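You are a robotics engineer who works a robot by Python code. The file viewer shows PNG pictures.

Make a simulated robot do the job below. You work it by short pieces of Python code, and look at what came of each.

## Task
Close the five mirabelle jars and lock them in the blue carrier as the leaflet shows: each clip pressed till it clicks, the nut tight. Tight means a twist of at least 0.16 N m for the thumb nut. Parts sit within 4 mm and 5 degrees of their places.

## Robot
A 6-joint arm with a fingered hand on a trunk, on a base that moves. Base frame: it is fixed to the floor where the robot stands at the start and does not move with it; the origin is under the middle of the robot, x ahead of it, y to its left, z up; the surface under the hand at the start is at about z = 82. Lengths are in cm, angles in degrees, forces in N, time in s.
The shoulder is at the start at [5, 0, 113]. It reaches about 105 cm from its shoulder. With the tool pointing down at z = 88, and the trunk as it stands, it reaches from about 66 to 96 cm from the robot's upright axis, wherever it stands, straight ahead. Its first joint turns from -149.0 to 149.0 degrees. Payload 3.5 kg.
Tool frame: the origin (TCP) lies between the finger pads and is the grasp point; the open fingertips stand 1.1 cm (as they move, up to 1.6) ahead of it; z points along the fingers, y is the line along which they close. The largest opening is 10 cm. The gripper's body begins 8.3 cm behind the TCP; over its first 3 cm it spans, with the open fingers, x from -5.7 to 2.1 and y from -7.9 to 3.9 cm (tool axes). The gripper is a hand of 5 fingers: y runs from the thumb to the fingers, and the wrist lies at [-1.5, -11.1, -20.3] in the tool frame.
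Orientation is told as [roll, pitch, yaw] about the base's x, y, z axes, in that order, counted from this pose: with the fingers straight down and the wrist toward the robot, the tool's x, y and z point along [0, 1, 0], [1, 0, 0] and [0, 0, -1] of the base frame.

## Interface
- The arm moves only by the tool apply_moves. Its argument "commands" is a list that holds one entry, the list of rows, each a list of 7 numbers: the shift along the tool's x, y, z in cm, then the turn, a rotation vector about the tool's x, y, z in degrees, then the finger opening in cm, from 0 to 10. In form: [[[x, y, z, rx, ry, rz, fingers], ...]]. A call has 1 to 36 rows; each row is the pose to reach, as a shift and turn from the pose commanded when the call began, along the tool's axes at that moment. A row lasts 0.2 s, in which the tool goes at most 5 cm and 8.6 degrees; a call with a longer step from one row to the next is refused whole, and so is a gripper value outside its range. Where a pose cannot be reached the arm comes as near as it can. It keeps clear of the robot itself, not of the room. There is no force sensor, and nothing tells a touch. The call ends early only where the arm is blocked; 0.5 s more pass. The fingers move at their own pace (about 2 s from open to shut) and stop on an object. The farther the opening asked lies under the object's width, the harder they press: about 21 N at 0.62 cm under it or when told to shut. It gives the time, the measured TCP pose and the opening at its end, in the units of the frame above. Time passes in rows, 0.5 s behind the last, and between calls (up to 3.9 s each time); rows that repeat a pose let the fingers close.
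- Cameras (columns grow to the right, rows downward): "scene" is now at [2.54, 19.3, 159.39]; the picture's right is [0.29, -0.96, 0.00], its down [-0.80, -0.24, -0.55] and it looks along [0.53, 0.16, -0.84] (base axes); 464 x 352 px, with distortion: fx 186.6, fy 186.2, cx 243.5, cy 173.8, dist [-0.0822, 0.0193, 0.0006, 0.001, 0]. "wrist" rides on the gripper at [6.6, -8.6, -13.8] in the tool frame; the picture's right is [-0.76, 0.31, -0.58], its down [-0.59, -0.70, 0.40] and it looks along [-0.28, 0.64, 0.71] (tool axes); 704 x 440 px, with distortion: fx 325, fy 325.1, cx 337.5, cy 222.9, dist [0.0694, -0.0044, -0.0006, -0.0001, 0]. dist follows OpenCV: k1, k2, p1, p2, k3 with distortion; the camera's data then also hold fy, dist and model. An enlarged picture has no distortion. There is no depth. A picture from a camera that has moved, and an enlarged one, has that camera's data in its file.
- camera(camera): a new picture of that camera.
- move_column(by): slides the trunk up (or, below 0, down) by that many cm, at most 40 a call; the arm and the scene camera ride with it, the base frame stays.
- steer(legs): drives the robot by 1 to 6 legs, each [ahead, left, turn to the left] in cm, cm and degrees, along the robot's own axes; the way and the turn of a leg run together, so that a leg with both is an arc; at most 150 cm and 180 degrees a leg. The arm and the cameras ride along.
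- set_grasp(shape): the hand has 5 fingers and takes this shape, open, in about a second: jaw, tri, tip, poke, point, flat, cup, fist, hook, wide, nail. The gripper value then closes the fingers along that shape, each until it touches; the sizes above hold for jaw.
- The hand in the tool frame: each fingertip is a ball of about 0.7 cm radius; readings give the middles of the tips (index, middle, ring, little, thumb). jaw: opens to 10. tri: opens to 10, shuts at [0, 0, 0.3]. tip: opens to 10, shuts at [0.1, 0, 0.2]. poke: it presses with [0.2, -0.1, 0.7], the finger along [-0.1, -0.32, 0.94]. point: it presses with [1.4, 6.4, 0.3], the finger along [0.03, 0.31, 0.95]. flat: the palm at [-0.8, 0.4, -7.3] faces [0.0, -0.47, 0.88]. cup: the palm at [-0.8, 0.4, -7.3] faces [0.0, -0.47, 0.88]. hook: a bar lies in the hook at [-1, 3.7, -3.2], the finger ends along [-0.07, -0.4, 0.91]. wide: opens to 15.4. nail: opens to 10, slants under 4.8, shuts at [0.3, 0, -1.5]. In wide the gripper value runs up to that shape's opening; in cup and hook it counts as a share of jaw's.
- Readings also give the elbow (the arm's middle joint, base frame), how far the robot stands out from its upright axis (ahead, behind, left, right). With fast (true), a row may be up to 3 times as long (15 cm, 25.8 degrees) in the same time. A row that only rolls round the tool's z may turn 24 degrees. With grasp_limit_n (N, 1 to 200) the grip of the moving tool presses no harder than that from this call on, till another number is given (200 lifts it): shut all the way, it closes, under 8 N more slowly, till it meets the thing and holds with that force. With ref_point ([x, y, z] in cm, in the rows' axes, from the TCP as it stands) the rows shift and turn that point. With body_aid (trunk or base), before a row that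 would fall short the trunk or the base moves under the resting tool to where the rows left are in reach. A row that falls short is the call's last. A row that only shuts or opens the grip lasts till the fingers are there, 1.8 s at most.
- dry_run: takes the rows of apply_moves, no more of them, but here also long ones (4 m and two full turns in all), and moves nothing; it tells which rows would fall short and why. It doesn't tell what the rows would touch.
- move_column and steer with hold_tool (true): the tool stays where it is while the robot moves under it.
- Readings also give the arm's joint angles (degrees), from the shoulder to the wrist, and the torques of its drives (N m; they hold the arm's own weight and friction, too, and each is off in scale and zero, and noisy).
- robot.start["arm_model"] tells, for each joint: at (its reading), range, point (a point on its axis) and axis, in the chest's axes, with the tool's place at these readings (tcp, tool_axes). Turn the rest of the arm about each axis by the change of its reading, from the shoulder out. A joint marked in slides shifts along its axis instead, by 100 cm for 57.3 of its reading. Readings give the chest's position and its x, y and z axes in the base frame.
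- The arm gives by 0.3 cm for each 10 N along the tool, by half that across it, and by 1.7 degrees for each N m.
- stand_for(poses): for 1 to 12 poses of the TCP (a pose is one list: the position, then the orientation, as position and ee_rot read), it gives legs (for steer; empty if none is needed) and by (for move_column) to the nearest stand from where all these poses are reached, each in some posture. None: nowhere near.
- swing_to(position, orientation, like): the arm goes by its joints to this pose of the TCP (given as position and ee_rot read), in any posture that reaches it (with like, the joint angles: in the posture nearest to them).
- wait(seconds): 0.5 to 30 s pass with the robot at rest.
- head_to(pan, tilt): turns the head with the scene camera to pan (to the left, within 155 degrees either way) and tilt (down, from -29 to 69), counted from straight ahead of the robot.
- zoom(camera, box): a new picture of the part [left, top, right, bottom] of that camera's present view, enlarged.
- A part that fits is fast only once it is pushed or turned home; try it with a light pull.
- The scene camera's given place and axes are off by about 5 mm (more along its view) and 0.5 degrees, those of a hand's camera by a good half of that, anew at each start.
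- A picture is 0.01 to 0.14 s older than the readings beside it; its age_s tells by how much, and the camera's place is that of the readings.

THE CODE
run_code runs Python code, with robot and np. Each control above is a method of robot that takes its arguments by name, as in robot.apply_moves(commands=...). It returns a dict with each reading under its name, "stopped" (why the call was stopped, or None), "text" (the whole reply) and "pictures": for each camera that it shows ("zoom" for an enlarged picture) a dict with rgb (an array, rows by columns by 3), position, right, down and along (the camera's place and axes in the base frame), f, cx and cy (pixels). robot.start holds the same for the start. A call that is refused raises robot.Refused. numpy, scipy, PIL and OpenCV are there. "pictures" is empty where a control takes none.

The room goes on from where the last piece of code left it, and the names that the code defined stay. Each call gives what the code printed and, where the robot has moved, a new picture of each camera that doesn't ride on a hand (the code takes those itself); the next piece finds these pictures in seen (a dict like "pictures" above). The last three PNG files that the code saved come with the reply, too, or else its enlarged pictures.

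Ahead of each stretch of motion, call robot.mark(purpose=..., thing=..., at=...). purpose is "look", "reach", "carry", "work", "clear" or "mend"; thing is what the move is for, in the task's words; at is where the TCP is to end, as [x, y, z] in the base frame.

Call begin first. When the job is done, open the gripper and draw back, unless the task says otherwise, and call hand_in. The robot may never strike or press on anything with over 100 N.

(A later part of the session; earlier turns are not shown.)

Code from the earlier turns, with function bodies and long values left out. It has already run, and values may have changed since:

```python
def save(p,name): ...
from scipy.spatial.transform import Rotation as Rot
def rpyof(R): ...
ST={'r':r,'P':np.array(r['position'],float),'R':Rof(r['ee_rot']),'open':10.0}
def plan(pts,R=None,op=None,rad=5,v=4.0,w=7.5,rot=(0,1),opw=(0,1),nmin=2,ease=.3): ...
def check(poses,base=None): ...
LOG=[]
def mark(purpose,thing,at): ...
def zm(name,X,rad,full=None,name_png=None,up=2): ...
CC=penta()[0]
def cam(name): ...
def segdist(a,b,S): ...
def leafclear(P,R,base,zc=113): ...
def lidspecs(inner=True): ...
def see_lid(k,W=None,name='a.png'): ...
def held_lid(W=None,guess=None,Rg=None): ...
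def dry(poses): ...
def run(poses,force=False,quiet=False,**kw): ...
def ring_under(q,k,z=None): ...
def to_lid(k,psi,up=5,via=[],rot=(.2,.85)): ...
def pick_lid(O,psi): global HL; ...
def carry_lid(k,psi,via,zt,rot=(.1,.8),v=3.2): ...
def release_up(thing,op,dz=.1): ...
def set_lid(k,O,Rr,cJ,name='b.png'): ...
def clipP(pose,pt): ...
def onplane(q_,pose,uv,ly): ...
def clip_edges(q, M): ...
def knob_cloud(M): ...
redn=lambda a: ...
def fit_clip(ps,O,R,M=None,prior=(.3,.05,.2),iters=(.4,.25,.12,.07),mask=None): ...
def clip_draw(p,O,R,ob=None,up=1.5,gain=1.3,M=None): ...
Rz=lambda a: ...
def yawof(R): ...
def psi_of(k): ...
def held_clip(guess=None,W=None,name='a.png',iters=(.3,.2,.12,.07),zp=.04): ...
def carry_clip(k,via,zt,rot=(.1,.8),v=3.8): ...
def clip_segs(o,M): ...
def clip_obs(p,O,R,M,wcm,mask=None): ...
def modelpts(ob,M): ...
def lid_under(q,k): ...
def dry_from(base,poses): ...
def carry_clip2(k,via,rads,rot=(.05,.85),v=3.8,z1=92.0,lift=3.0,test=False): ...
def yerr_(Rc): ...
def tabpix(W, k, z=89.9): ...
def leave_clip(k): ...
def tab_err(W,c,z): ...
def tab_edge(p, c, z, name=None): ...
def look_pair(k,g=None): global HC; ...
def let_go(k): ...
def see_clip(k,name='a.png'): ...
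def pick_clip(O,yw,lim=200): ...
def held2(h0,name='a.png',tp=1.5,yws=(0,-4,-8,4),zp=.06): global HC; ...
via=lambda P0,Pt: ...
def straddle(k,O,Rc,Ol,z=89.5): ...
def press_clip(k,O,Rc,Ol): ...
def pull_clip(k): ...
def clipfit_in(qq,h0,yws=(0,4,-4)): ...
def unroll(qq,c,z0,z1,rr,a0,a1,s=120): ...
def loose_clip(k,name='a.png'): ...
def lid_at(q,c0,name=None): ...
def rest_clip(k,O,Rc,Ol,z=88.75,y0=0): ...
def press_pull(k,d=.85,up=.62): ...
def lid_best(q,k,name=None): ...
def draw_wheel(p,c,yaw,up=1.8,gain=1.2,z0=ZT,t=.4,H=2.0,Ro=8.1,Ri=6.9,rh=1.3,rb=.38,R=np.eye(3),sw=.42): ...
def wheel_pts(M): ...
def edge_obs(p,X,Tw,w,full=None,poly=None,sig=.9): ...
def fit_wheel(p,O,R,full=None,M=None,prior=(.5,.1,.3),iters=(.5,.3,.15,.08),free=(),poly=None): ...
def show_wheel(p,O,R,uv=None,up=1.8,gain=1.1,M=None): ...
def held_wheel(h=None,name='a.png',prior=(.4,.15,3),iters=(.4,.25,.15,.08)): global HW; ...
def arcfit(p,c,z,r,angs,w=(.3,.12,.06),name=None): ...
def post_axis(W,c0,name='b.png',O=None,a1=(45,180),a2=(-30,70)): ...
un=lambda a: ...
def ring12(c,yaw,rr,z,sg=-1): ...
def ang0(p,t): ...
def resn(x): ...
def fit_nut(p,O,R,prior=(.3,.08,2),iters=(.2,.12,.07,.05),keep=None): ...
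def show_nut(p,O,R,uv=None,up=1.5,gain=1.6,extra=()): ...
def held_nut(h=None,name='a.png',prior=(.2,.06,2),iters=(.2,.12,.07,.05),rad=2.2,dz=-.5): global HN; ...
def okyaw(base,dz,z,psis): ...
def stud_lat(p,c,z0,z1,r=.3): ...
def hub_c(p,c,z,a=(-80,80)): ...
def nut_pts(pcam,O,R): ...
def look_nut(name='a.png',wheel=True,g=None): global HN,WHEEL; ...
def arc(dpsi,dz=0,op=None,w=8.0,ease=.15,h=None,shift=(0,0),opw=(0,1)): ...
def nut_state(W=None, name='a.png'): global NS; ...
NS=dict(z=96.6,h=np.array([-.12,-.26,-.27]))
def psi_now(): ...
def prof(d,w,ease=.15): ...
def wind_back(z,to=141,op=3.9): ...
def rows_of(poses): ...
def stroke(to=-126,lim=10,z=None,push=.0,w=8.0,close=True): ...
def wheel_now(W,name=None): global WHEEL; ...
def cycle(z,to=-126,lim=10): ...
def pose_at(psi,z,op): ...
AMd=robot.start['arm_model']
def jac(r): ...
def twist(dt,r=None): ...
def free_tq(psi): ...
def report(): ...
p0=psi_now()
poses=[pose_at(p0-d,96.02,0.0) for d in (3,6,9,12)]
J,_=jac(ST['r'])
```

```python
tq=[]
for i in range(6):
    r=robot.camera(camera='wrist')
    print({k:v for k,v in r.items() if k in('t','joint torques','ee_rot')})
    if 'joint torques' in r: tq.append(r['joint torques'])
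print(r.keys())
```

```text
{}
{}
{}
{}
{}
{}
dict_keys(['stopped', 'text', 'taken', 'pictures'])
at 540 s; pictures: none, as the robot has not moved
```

```python
def chain(r):
    q=np.array(r['joint angles'],float); at=np.array(AMd['at']); pts=np.array(AMd['point'],float); axs=np.array(AMd['axis'],float); tcp=np.array(AMd['tcp'],float)
    Rs=[];Rc=np.eye(3)
    for i in range(7):
        if axs[i].any():
            d=np.radians(q[i]-at[i])
            if AMd['slides'][i]: sh=axs[i]*d*100; pts[i+1:]+=sh; tcp=tcp+sh
            else:
                Rr=Rot.from_rotvec(axs[i]*d).as_matrix(); pts[i+1:]=(pts[i+1:]-pts[i])@Rr.T+pts[i]; axs[i+1:]=axs[i+1:]@Rr.T; tcp=Rr@(tcp-pts[i])+pts[i]; Rc=Rr@Rc
        Rs.append(Rc.copy())
    return pts/100,axs,Rs
def feat(r,i):
    pts,axs,Rs=chain(r); g=np.array([0,0,-1.]); f=[1.]
    for j in range(i,7):
        if not axs[j].any(): continue
        for k in range(3):
            v=Rs[j][:,k]; f.append(axs[i]@np.cross(v,g) if not AMd['slides'][i] else 0)
        f.append(axs[i]@np.cross(pts[j]-pts[i],g) if not AMd['slides'][i] else axs[i]@g)
    return np.array(f)
free=[r_ for P_,R_,r_ in LOG if r_['opening']>3.5 and r_['position'][2]>95.5]
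print(len(free),len(LOG))
pred=np.zeros((2,7)); sds=np.zeros(7)
for i in (0,1,3,4,5,6):
    X=np.array([feat(r_,i) for r_ in free]); y=np.array([r_['joint torques'][i] for r_ in free])
    w=np.linalg.solve(X.T@X+1e-4*np.eye(X.shape[1]),X.T@y); res=y-X@w; sds[i]=res.std()
    for n in range(2): pred[n,i]=feat(LOG[-2+n][2],i)@w
print('sd',np.round(sds,3))
for n in range(2):
    r_=LOG[-2+n][2]; dt=np.array(r_['joint torques'])-pred[n]; print(np.round(pred[n],2),np.round(dt,2),twist(dt,r_))
lag=[(r_['ee_rot'][2]-rpyof(R_)[2]+180)%360-180 for P_,R_,r_ in LOG if r_['opening']>3.5 and r_['position'][2]>95.5 and abs(r_['ee_rot'][0])+abs(r_['ee_rot'][1])<30]
print('lag free',np.round(np.median(lag),2),np.round(np.std(np.clip(lag,-1,1)),2))
```

```text
8 205
sd [0.39 0.46 0.   0.2  0.05 0.08 0.05]
[ 0.04 16.35  0.   -2.92 -1.06  0.33 -0.11] [ 1.08 -0.84 -0.25  0.81 -0.14 -0.03  0.26] (array([ 1.57, -0.64, -1.52,  0.01, -0.02, -0.28]), np.float64(0.066))
[ 0.04 17.59  0.   -2.86 -1.53  0.19 -0.12] [ 0.53 -1.76 -0.21  0.93  0.42 -0.2   0.23] (array([ 0.46,  0.27, -3.54,  0.01,  0.02, -0.32]), np.float64(0.066))
lag free 0.03 0.14
at 540 s; pictures: none, as the robot has not moved
```

```python
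p0=psi_now()
poses=[pose_at(p0-d,96.02,0.0) for d in (3,6,9,12)]
mark('work','thumb nut',poses[-1][0])
run(poses)
print(ST['r']['joint torques'], ST['r']['ee_rot'])
report()
r_=ST['r']; 
pr=np.zeros(7)
for i in (0,1,3,4,5,6):
    X=np.array([feat(x_,i) for x_ in free]); y=np.array([x_['joint torques'][i] for x_ in free])
    w=np.linalg.solve(X.T@X+1e-4*np.eye(X.shape[1]),X.T@y); pr[i]=feat(r_,i)@w
print(np.round(pr,2),twist(np.array(r_['joint torques'])-pr)); print(np.round(jac(r_)[0],2))
```

```text
t 541.1 pos [40.1, 37.09, 96.02] rot [0.4, -0.1, -53.5] open 0.7 | cmd [39.66 37.2  96.02] [  0.    0.  -53.6] | stop None q [-38.6, 85.6, 0.0, 6.5, -37.3, -87.5, 94.5] tq [-7.18, 13.19, -0.19, -9.3, 2.13, -1.56, -0.51] zc 120.79
[-7.18, 13.19, -0.19, -9.3, 2.13, -1.56, -0.51] [0.4, -0.1, -53.5]
nut [39.7  37.38 96.37] yaw in tool 0.4 fit 0.8 20 in tool [ 0.01 -0.53 -0.3 ] | tip above top 0.445
nut yaw 6.9 tips [0.69, 0.62, 0.22] [-0.7, 0.88, 0.44] [1.39, 0.3, -0.38]
wheel [39.34 37.43 92.92] 58.4 [-0.1 -0.3] 0.84 140
wrench (array([-13.96,   5.51,   0.4 ,  -0.12,   0.1 ,  -0.21]), np.float64(0.065))
[ 0.04 18.87  0.   -2.75 -1.94  0.07 -0.12] (array([-14.96,   7.07,  -7.51,   0.04,   0.05,  -0.21]), np.float64(0.065))
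[[ 0.29 -0.54 -0.    0.    0.   -1.  ]
 [ 0.2   0.16  0.6   0.62 -0.78 -0.  ]
 [-0.    0.    0.    0.    0.    0.  ]
 [ 0.78  0.62 -0.08  0.    0.    0.  ]
 [-0.13  0.15 -0.11  0.78  0.62 -0.08]
 [ 0.17  0.16  0.    0.53 -0.59  0.6 ]
 [ 0.04  0.01  0.01  0.36 -0.48 -0.8 ]]
at 541 s; pictures: scene, a.png
```

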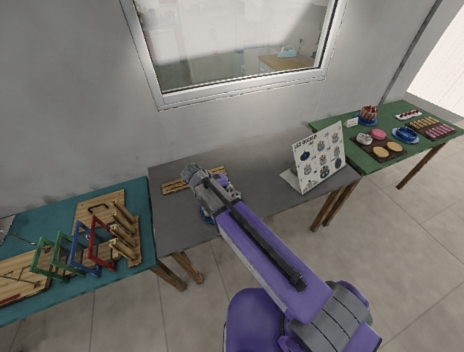

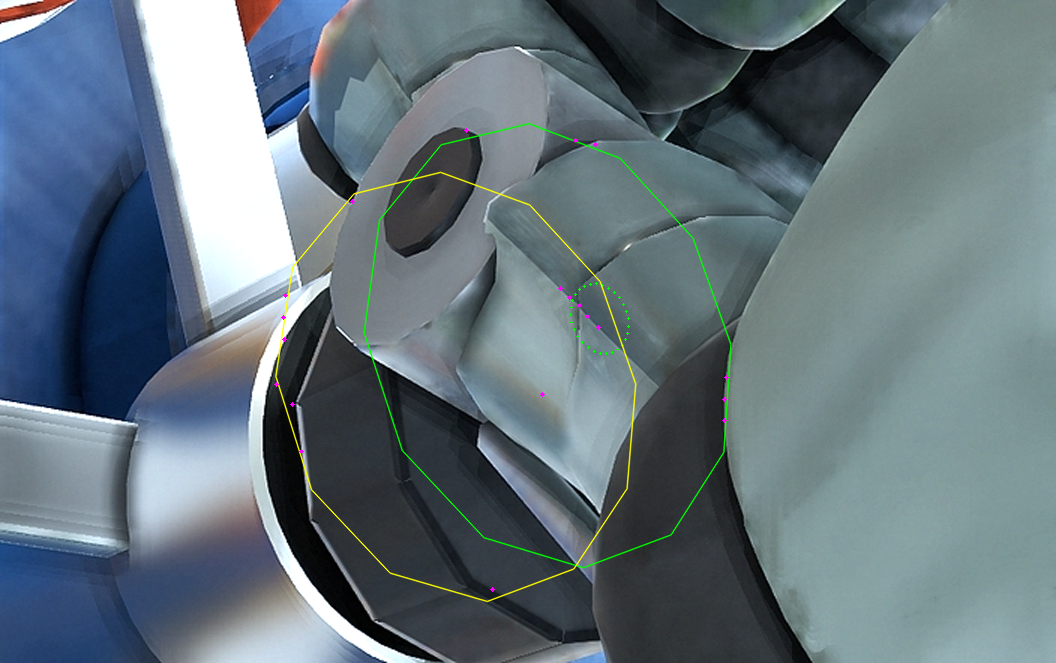

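```python
p0=psi_now()
poses=[pose_at(p0,z,op) for z,op in ((96.05,2.0),(96.3,3.0),(96.8,3.8),(97.4,4.2),(98.0,4.4))]
mark('clear','thumb nut',poses[-1][0])
run(poses)
print(ST['r']['fingertips'])
NS['held']=False; NS['z']=96.3
O,Rn,it,hg,W=nut_state(); print('nut yaw',round(yawof(Rn)%30,1)); wheel_now(W,'b.png')
save(W['rgb'],'c.png')
```

```text
t 543.3 pos [39.76, 37.28, 97.9] rot [0.1, 0.0, -53.5] open 5.11 | cmd [39.66 37.2  98.  ] [  0.    0.  -53.6] | stop None q [-38.8, 87.5, 0.0, 6.4, -36.9, -89.3, 93.4] tq [-0.08, 15.48, -0.18, -1.68, -0.82, -0.07, -0.04] zc 120.76
[[0.91, 2.95, 0.35], [-0.79, 2.87, 0.44], [-2.39, -1.6, -4.03], [-3.25, -1.71, -4.9], [0.01, -3.85, 0.31]]
nut [39.37 37.48 96.4 ] yaw in tool 17.8 fit 0.88 60 in tool [-0.08 -0.39  1.6 ] | tip above top 0.295
nut yaw 24.4
wheel [39.45 37.43 92.91] 58.5 [-0.14 -0.71] 0.75 152
at 543 s; pictures: scene, a.png, b.png, c.png
```

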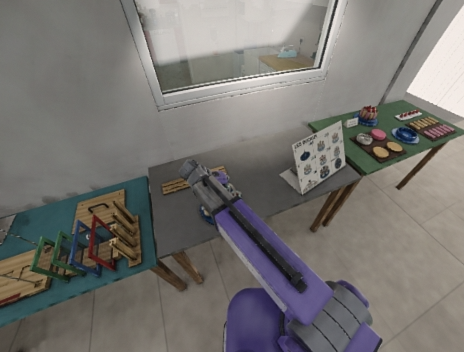

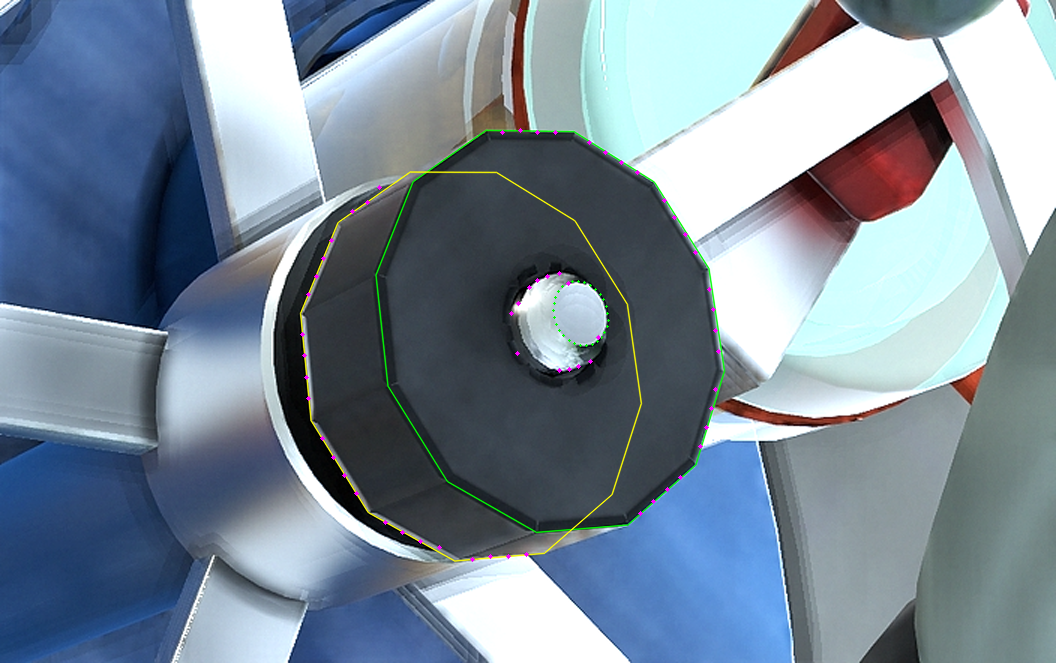

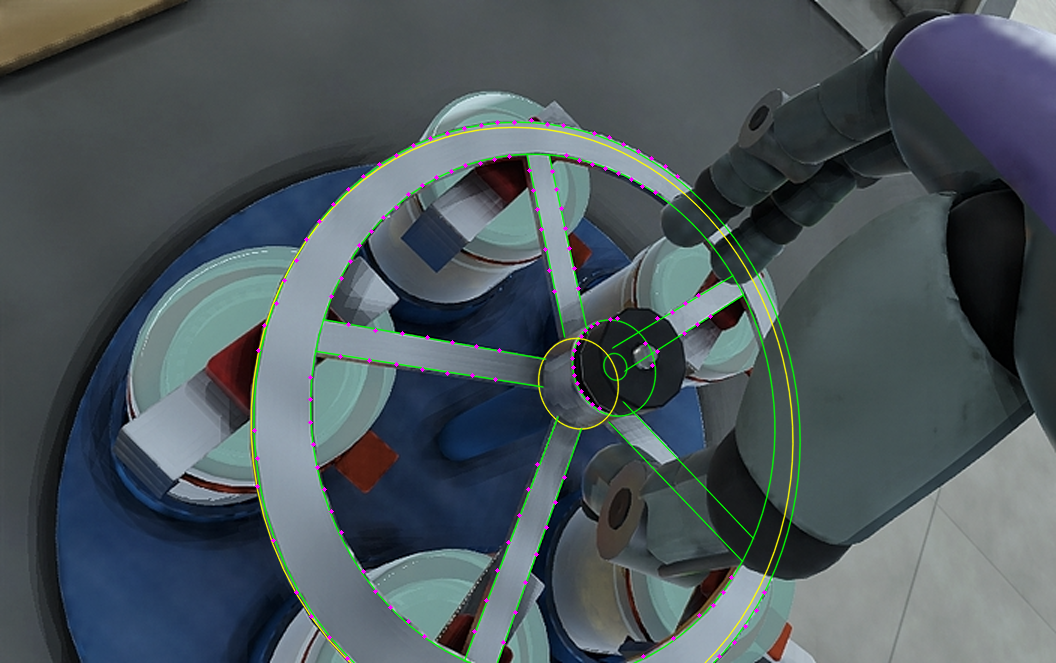

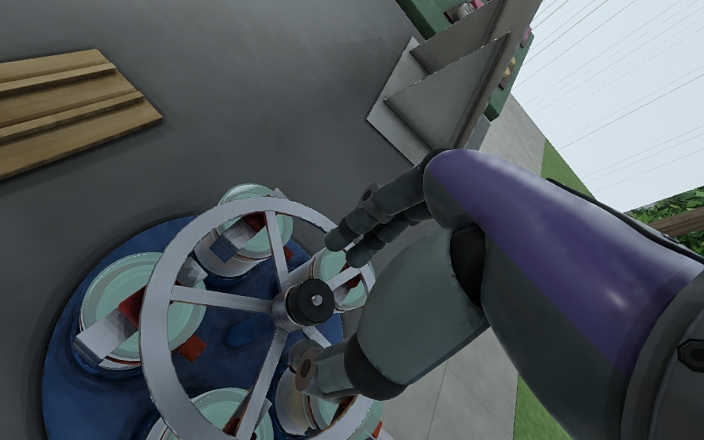

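```python
idx=[i for i,(P_,R_,r_) in enumerate(LOG) if i>0 and ((r_['opening']>3.5 and r_['position'][2]>84.5) or r_['position'][2]>99)]
print(len(idx))
def feat2(n,i):
    r=LOG[n][2]; pts,axs,Rs=chain(r); g=np.array([0,0,-1.]); f=[1.]
    dq=r['joint angles'][i]-LOG[n-1][2]['joint angles'][i]; f.append(np.tanh(dq/2))
    if AMd['slides'][i]: return np.array(f+[axs[i]@g])
    for k in range(3): f.append(axs[i]@np.cross(Rs[6][:,k],g))
    for j in range(i+1,7):
        if axs[j].any(): f.append(axs[i]@np.cross(pts[j]-pts[i],g))
    for j in range(i,6):
        if axs[j].any() and j>=4:
            for k in range(3): f.append(.2*axs[i]@np.cross(Rs[j][:,k],g))
    return np.array(f)
Wts={}; sds=np.zeros(7)
for i in (0,1,3,4,5,6):
    X=np.array([feat2(n,i) for n in idx]); y=np.array([LOG[n][2]['joint torques'][i] for n in idx]); wt=np.ones(len(y))
    for it_ in range(10):
        w=np.linalg.solve((X.T*wt)@X+1e-3*np.eye(X.shape[1]),(X.T*wt)@y); res=y-X@w; s=1.48*np.median(np.abs(res)); wt=1/(1+(res/(2.5*s))**2)
    Wts[i]=w; sds[i]=s; print(i,'sd',round(s,3),'zero',round(w[0],3),'fric',round(w[1],3))
for n in range(len(LOG)-6,len(LOG)):
    r_=LOG[n][2]; pr=np.zeros(7)
    for i in Wts: pr[i]=feat2(n,i)@Wts[i]
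    dt=np.array(r_['joint torques'])-pr; print(r_['t'],r_['opening'],np.round(dt,2),twist(dt,r_))
lag=np.array([(LOG[n][2]['ee_rot'][2]-rpyof(LOG[n][1])[2]+180)%360-180 for n in idx]); lag=lag[np.abs(lag)<1]; print(lag.mean(),lag.std(),len(lag))
```

```text
90
0 sd 0.32 zero 0.119 fric -0.081
1 sd 0.672 zero 5.555 fric 0.47
3 sd 0.318 zero -0.437 fric -0.026
4 sd 0.089 zero 0.078 fric 0.0
5 sd 0.101 zero 0.064 fric 0.005
6 sd 0.048 zero -0.285 fric -0.009
534.7 3.92 [ 0.16  0.12  0.14 -0.4   0.11  0.06 -0.03] (array([-0.4 ,  0.11,  0.12,  0.03,  0.01,  0.05]), np.float64(0.068))
536.7 1.85 [ 0.21  0.68 -0.18  1.84 -0.13  0.48  0.06] (array([ 1.89,  0.75,  0.39,  0.01, -0.  ,  0.03]), np.float64(0.068))
538.6 1.19 [ 0.94  0.03 -0.25  0.69 -0.53  0.    0.28] (array([ 1.92, -1.1 ,  0.5 , -0.02, -0.04, -0.28]), np.float64(0.066))
539.8 1.1 [ 0.41  0.06 -0.21  0.82 -0.38 -0.17  0.23] (array([ 1.25, -0.62,  0.47, -0.05, -0.01, -0.28]), np.float64(0.066))
541.1 0.7 [-7.31 -3.08 -0.19 -6.65  2.88 -1.58 -0.39] (array([-13.68,   5.79,  -1.79,  -0.04,   0.01,  -0.09]), np.float64(0.065))
543.3 5.11 [-0.21 -0.97 -0.18 -0.01 -0.07 -0.1   0.07] (array([ 0.17, -0.35, -0.79, -0.04, -0.03, -0.08]), np.float64(0.065))
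-0.025252828297351787 0.1423948299892436 90
at 543 s; pictures: none, as the robot has not moved
```

```python
pts=[np.array([39.4,37.6,104.]),np.array([33.,54.,109.])]
ps=plan(pts,ST['R'],6.0) if True else None
print(len(ps),check(ps))
```

```text
8 (np.True_, array([  59.17, -106.41,  -37.06,   92.06]), array([ 67.41, -90.67, -36.69,  99.95]))
at 543 s; pictures: none, as the robot has not moved
```

```python
mark('clear','thumb nut',ps[-1][0])
run(ps)
W=cam('wrist')
a=zm('wrist',np.r_[CC[:2],90],13,W); save(a['rgb'],'a.png')
b=zm('scene',np.r_[CC[:2],90],13); save(b['rgb'],'b.png')
wheel_now(W,'c.png'); print(CC)
```

```text
t 545.6 pos [33.04, 53.99, 109.05] rot [0.1, 0.0, -53.5] open 6.16 | cmd [ 33.  54. 109.] [  0.    0.  -53.6] | stop None q [-53.7, 97.3, 0.0, 11.0, -36.7, -106.1, 99.6] tq [0.37, 17.95, 0.11, 3.08, -0.65, -0.01, -0.13] zc 120.76
wheel [39.35 37.5  92.86] 58.9 [-0.38 -0.09] 0.76 153
[39.39 37.35]
at 546 s; pictures: scene, a.png, b.png, c.png
```

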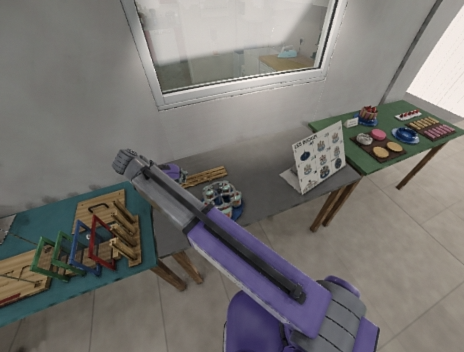

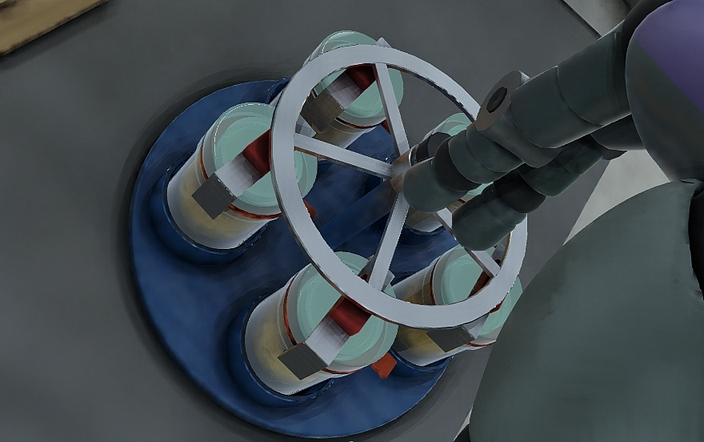

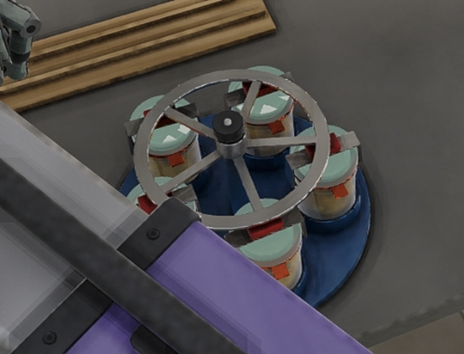

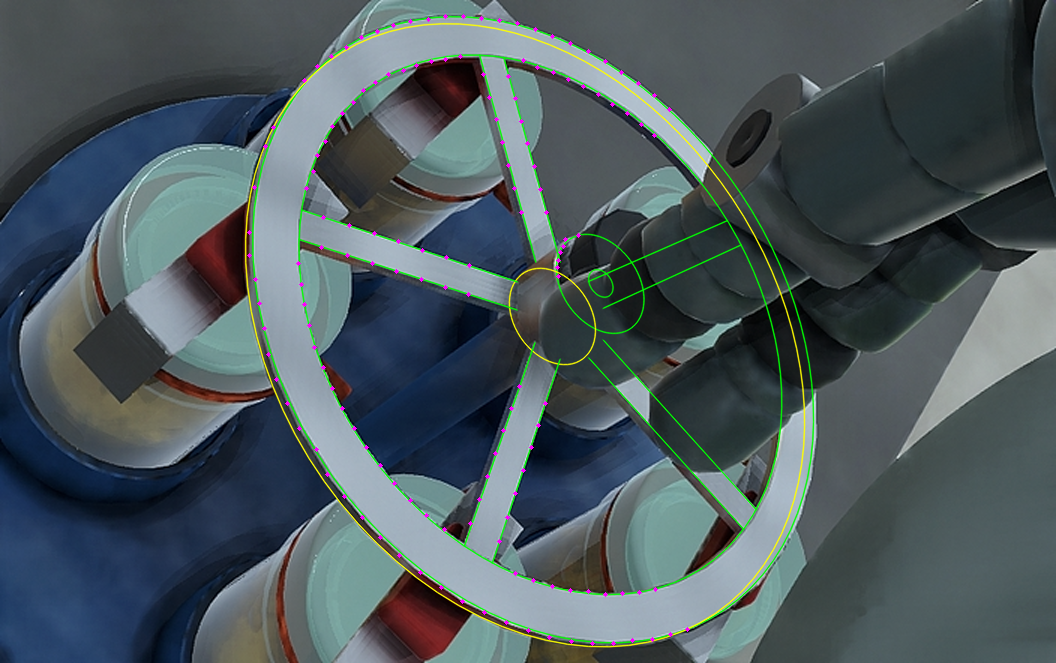

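```python
def big(im,k=2): 
    import cv2; return cv2.resize(im,None,fx=k,fy=k,interpolation=cv2.INTER_CUBIC)
z1=robot.zoom(camera='scene',box=[272,118,368,196])['pictures']['zoom']; save(big(z1['rgb']),'a.png')
z2=robot.zoom(camera='scene',box=[140,120,380,290])['pictures']['zoom']; save(big(z2['rgb']),'b.png')
z3=zm('scene',np.r_[CC[:2],90],10); save(big(z3['rgb']),'c.png')
```

```text
at 546 s; pictures: a.png, b.png, c.png
```

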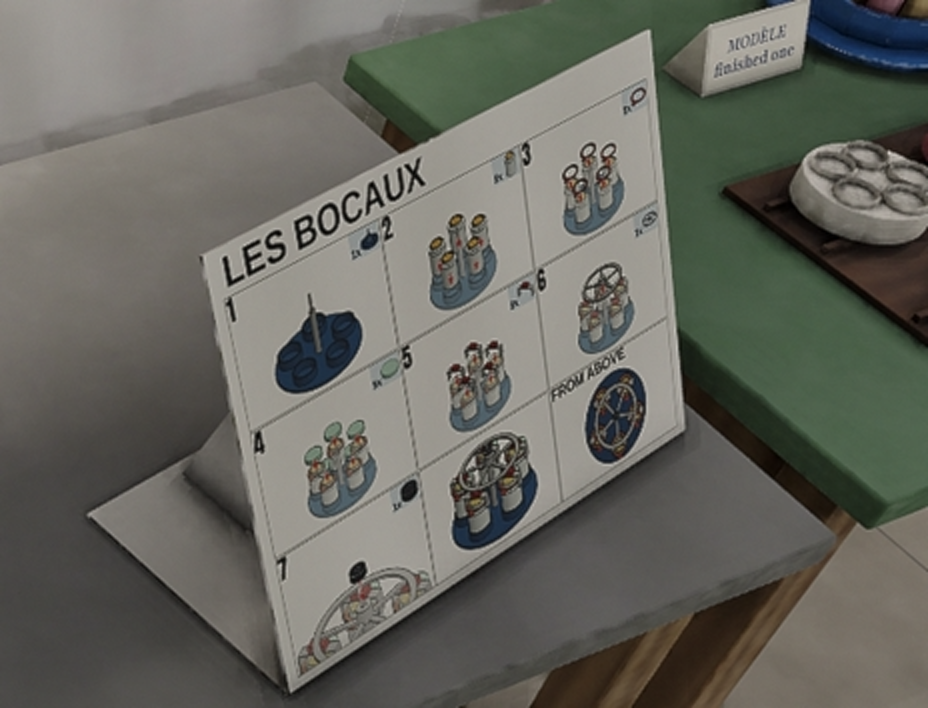

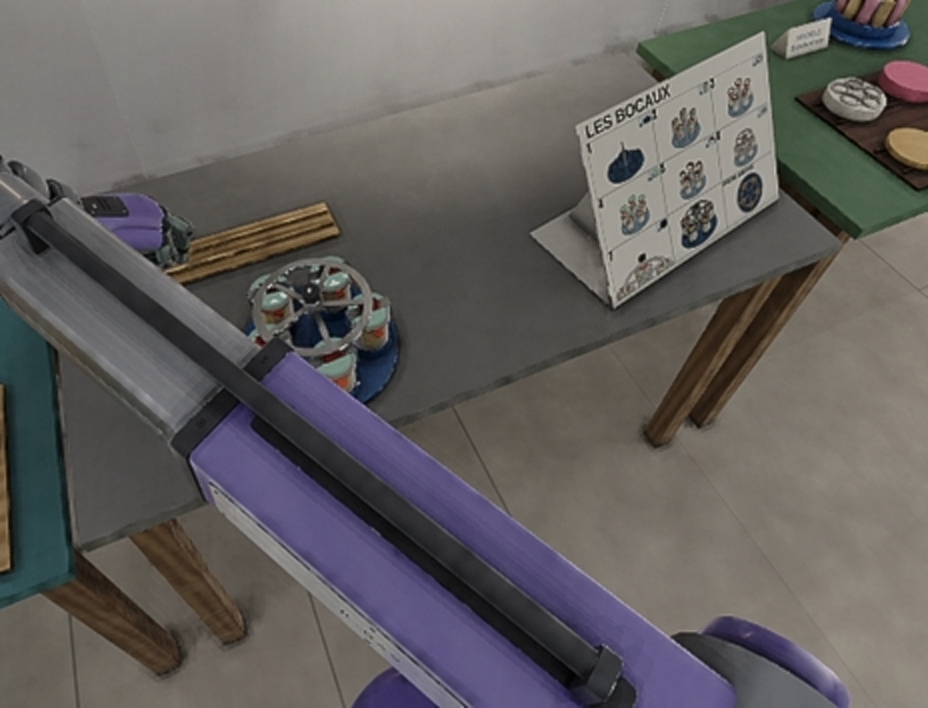

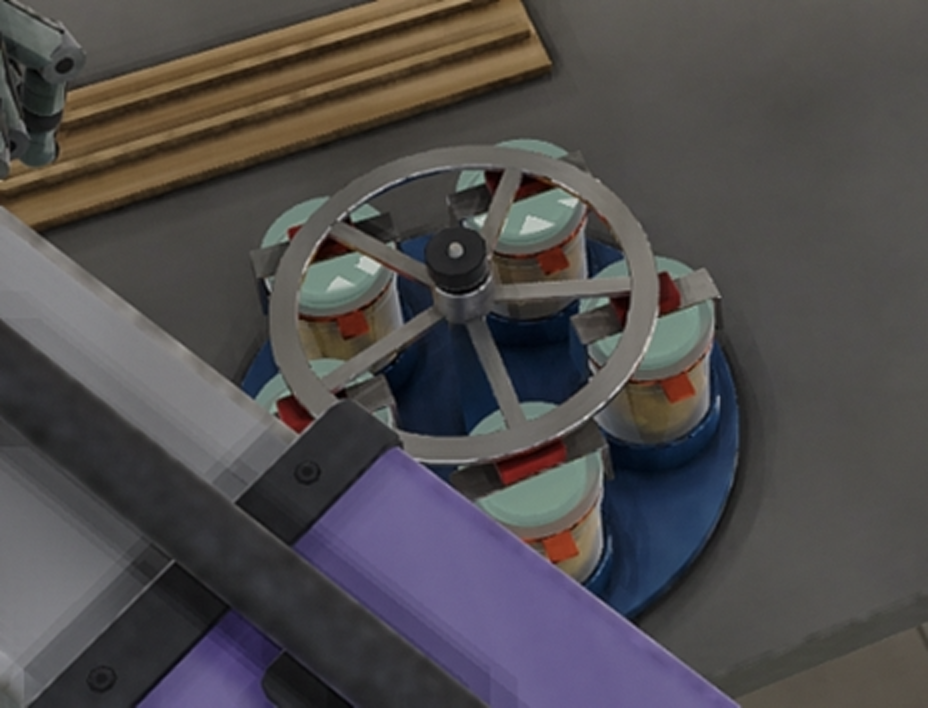

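Request:
hand_in()

```text
Handed in.
```

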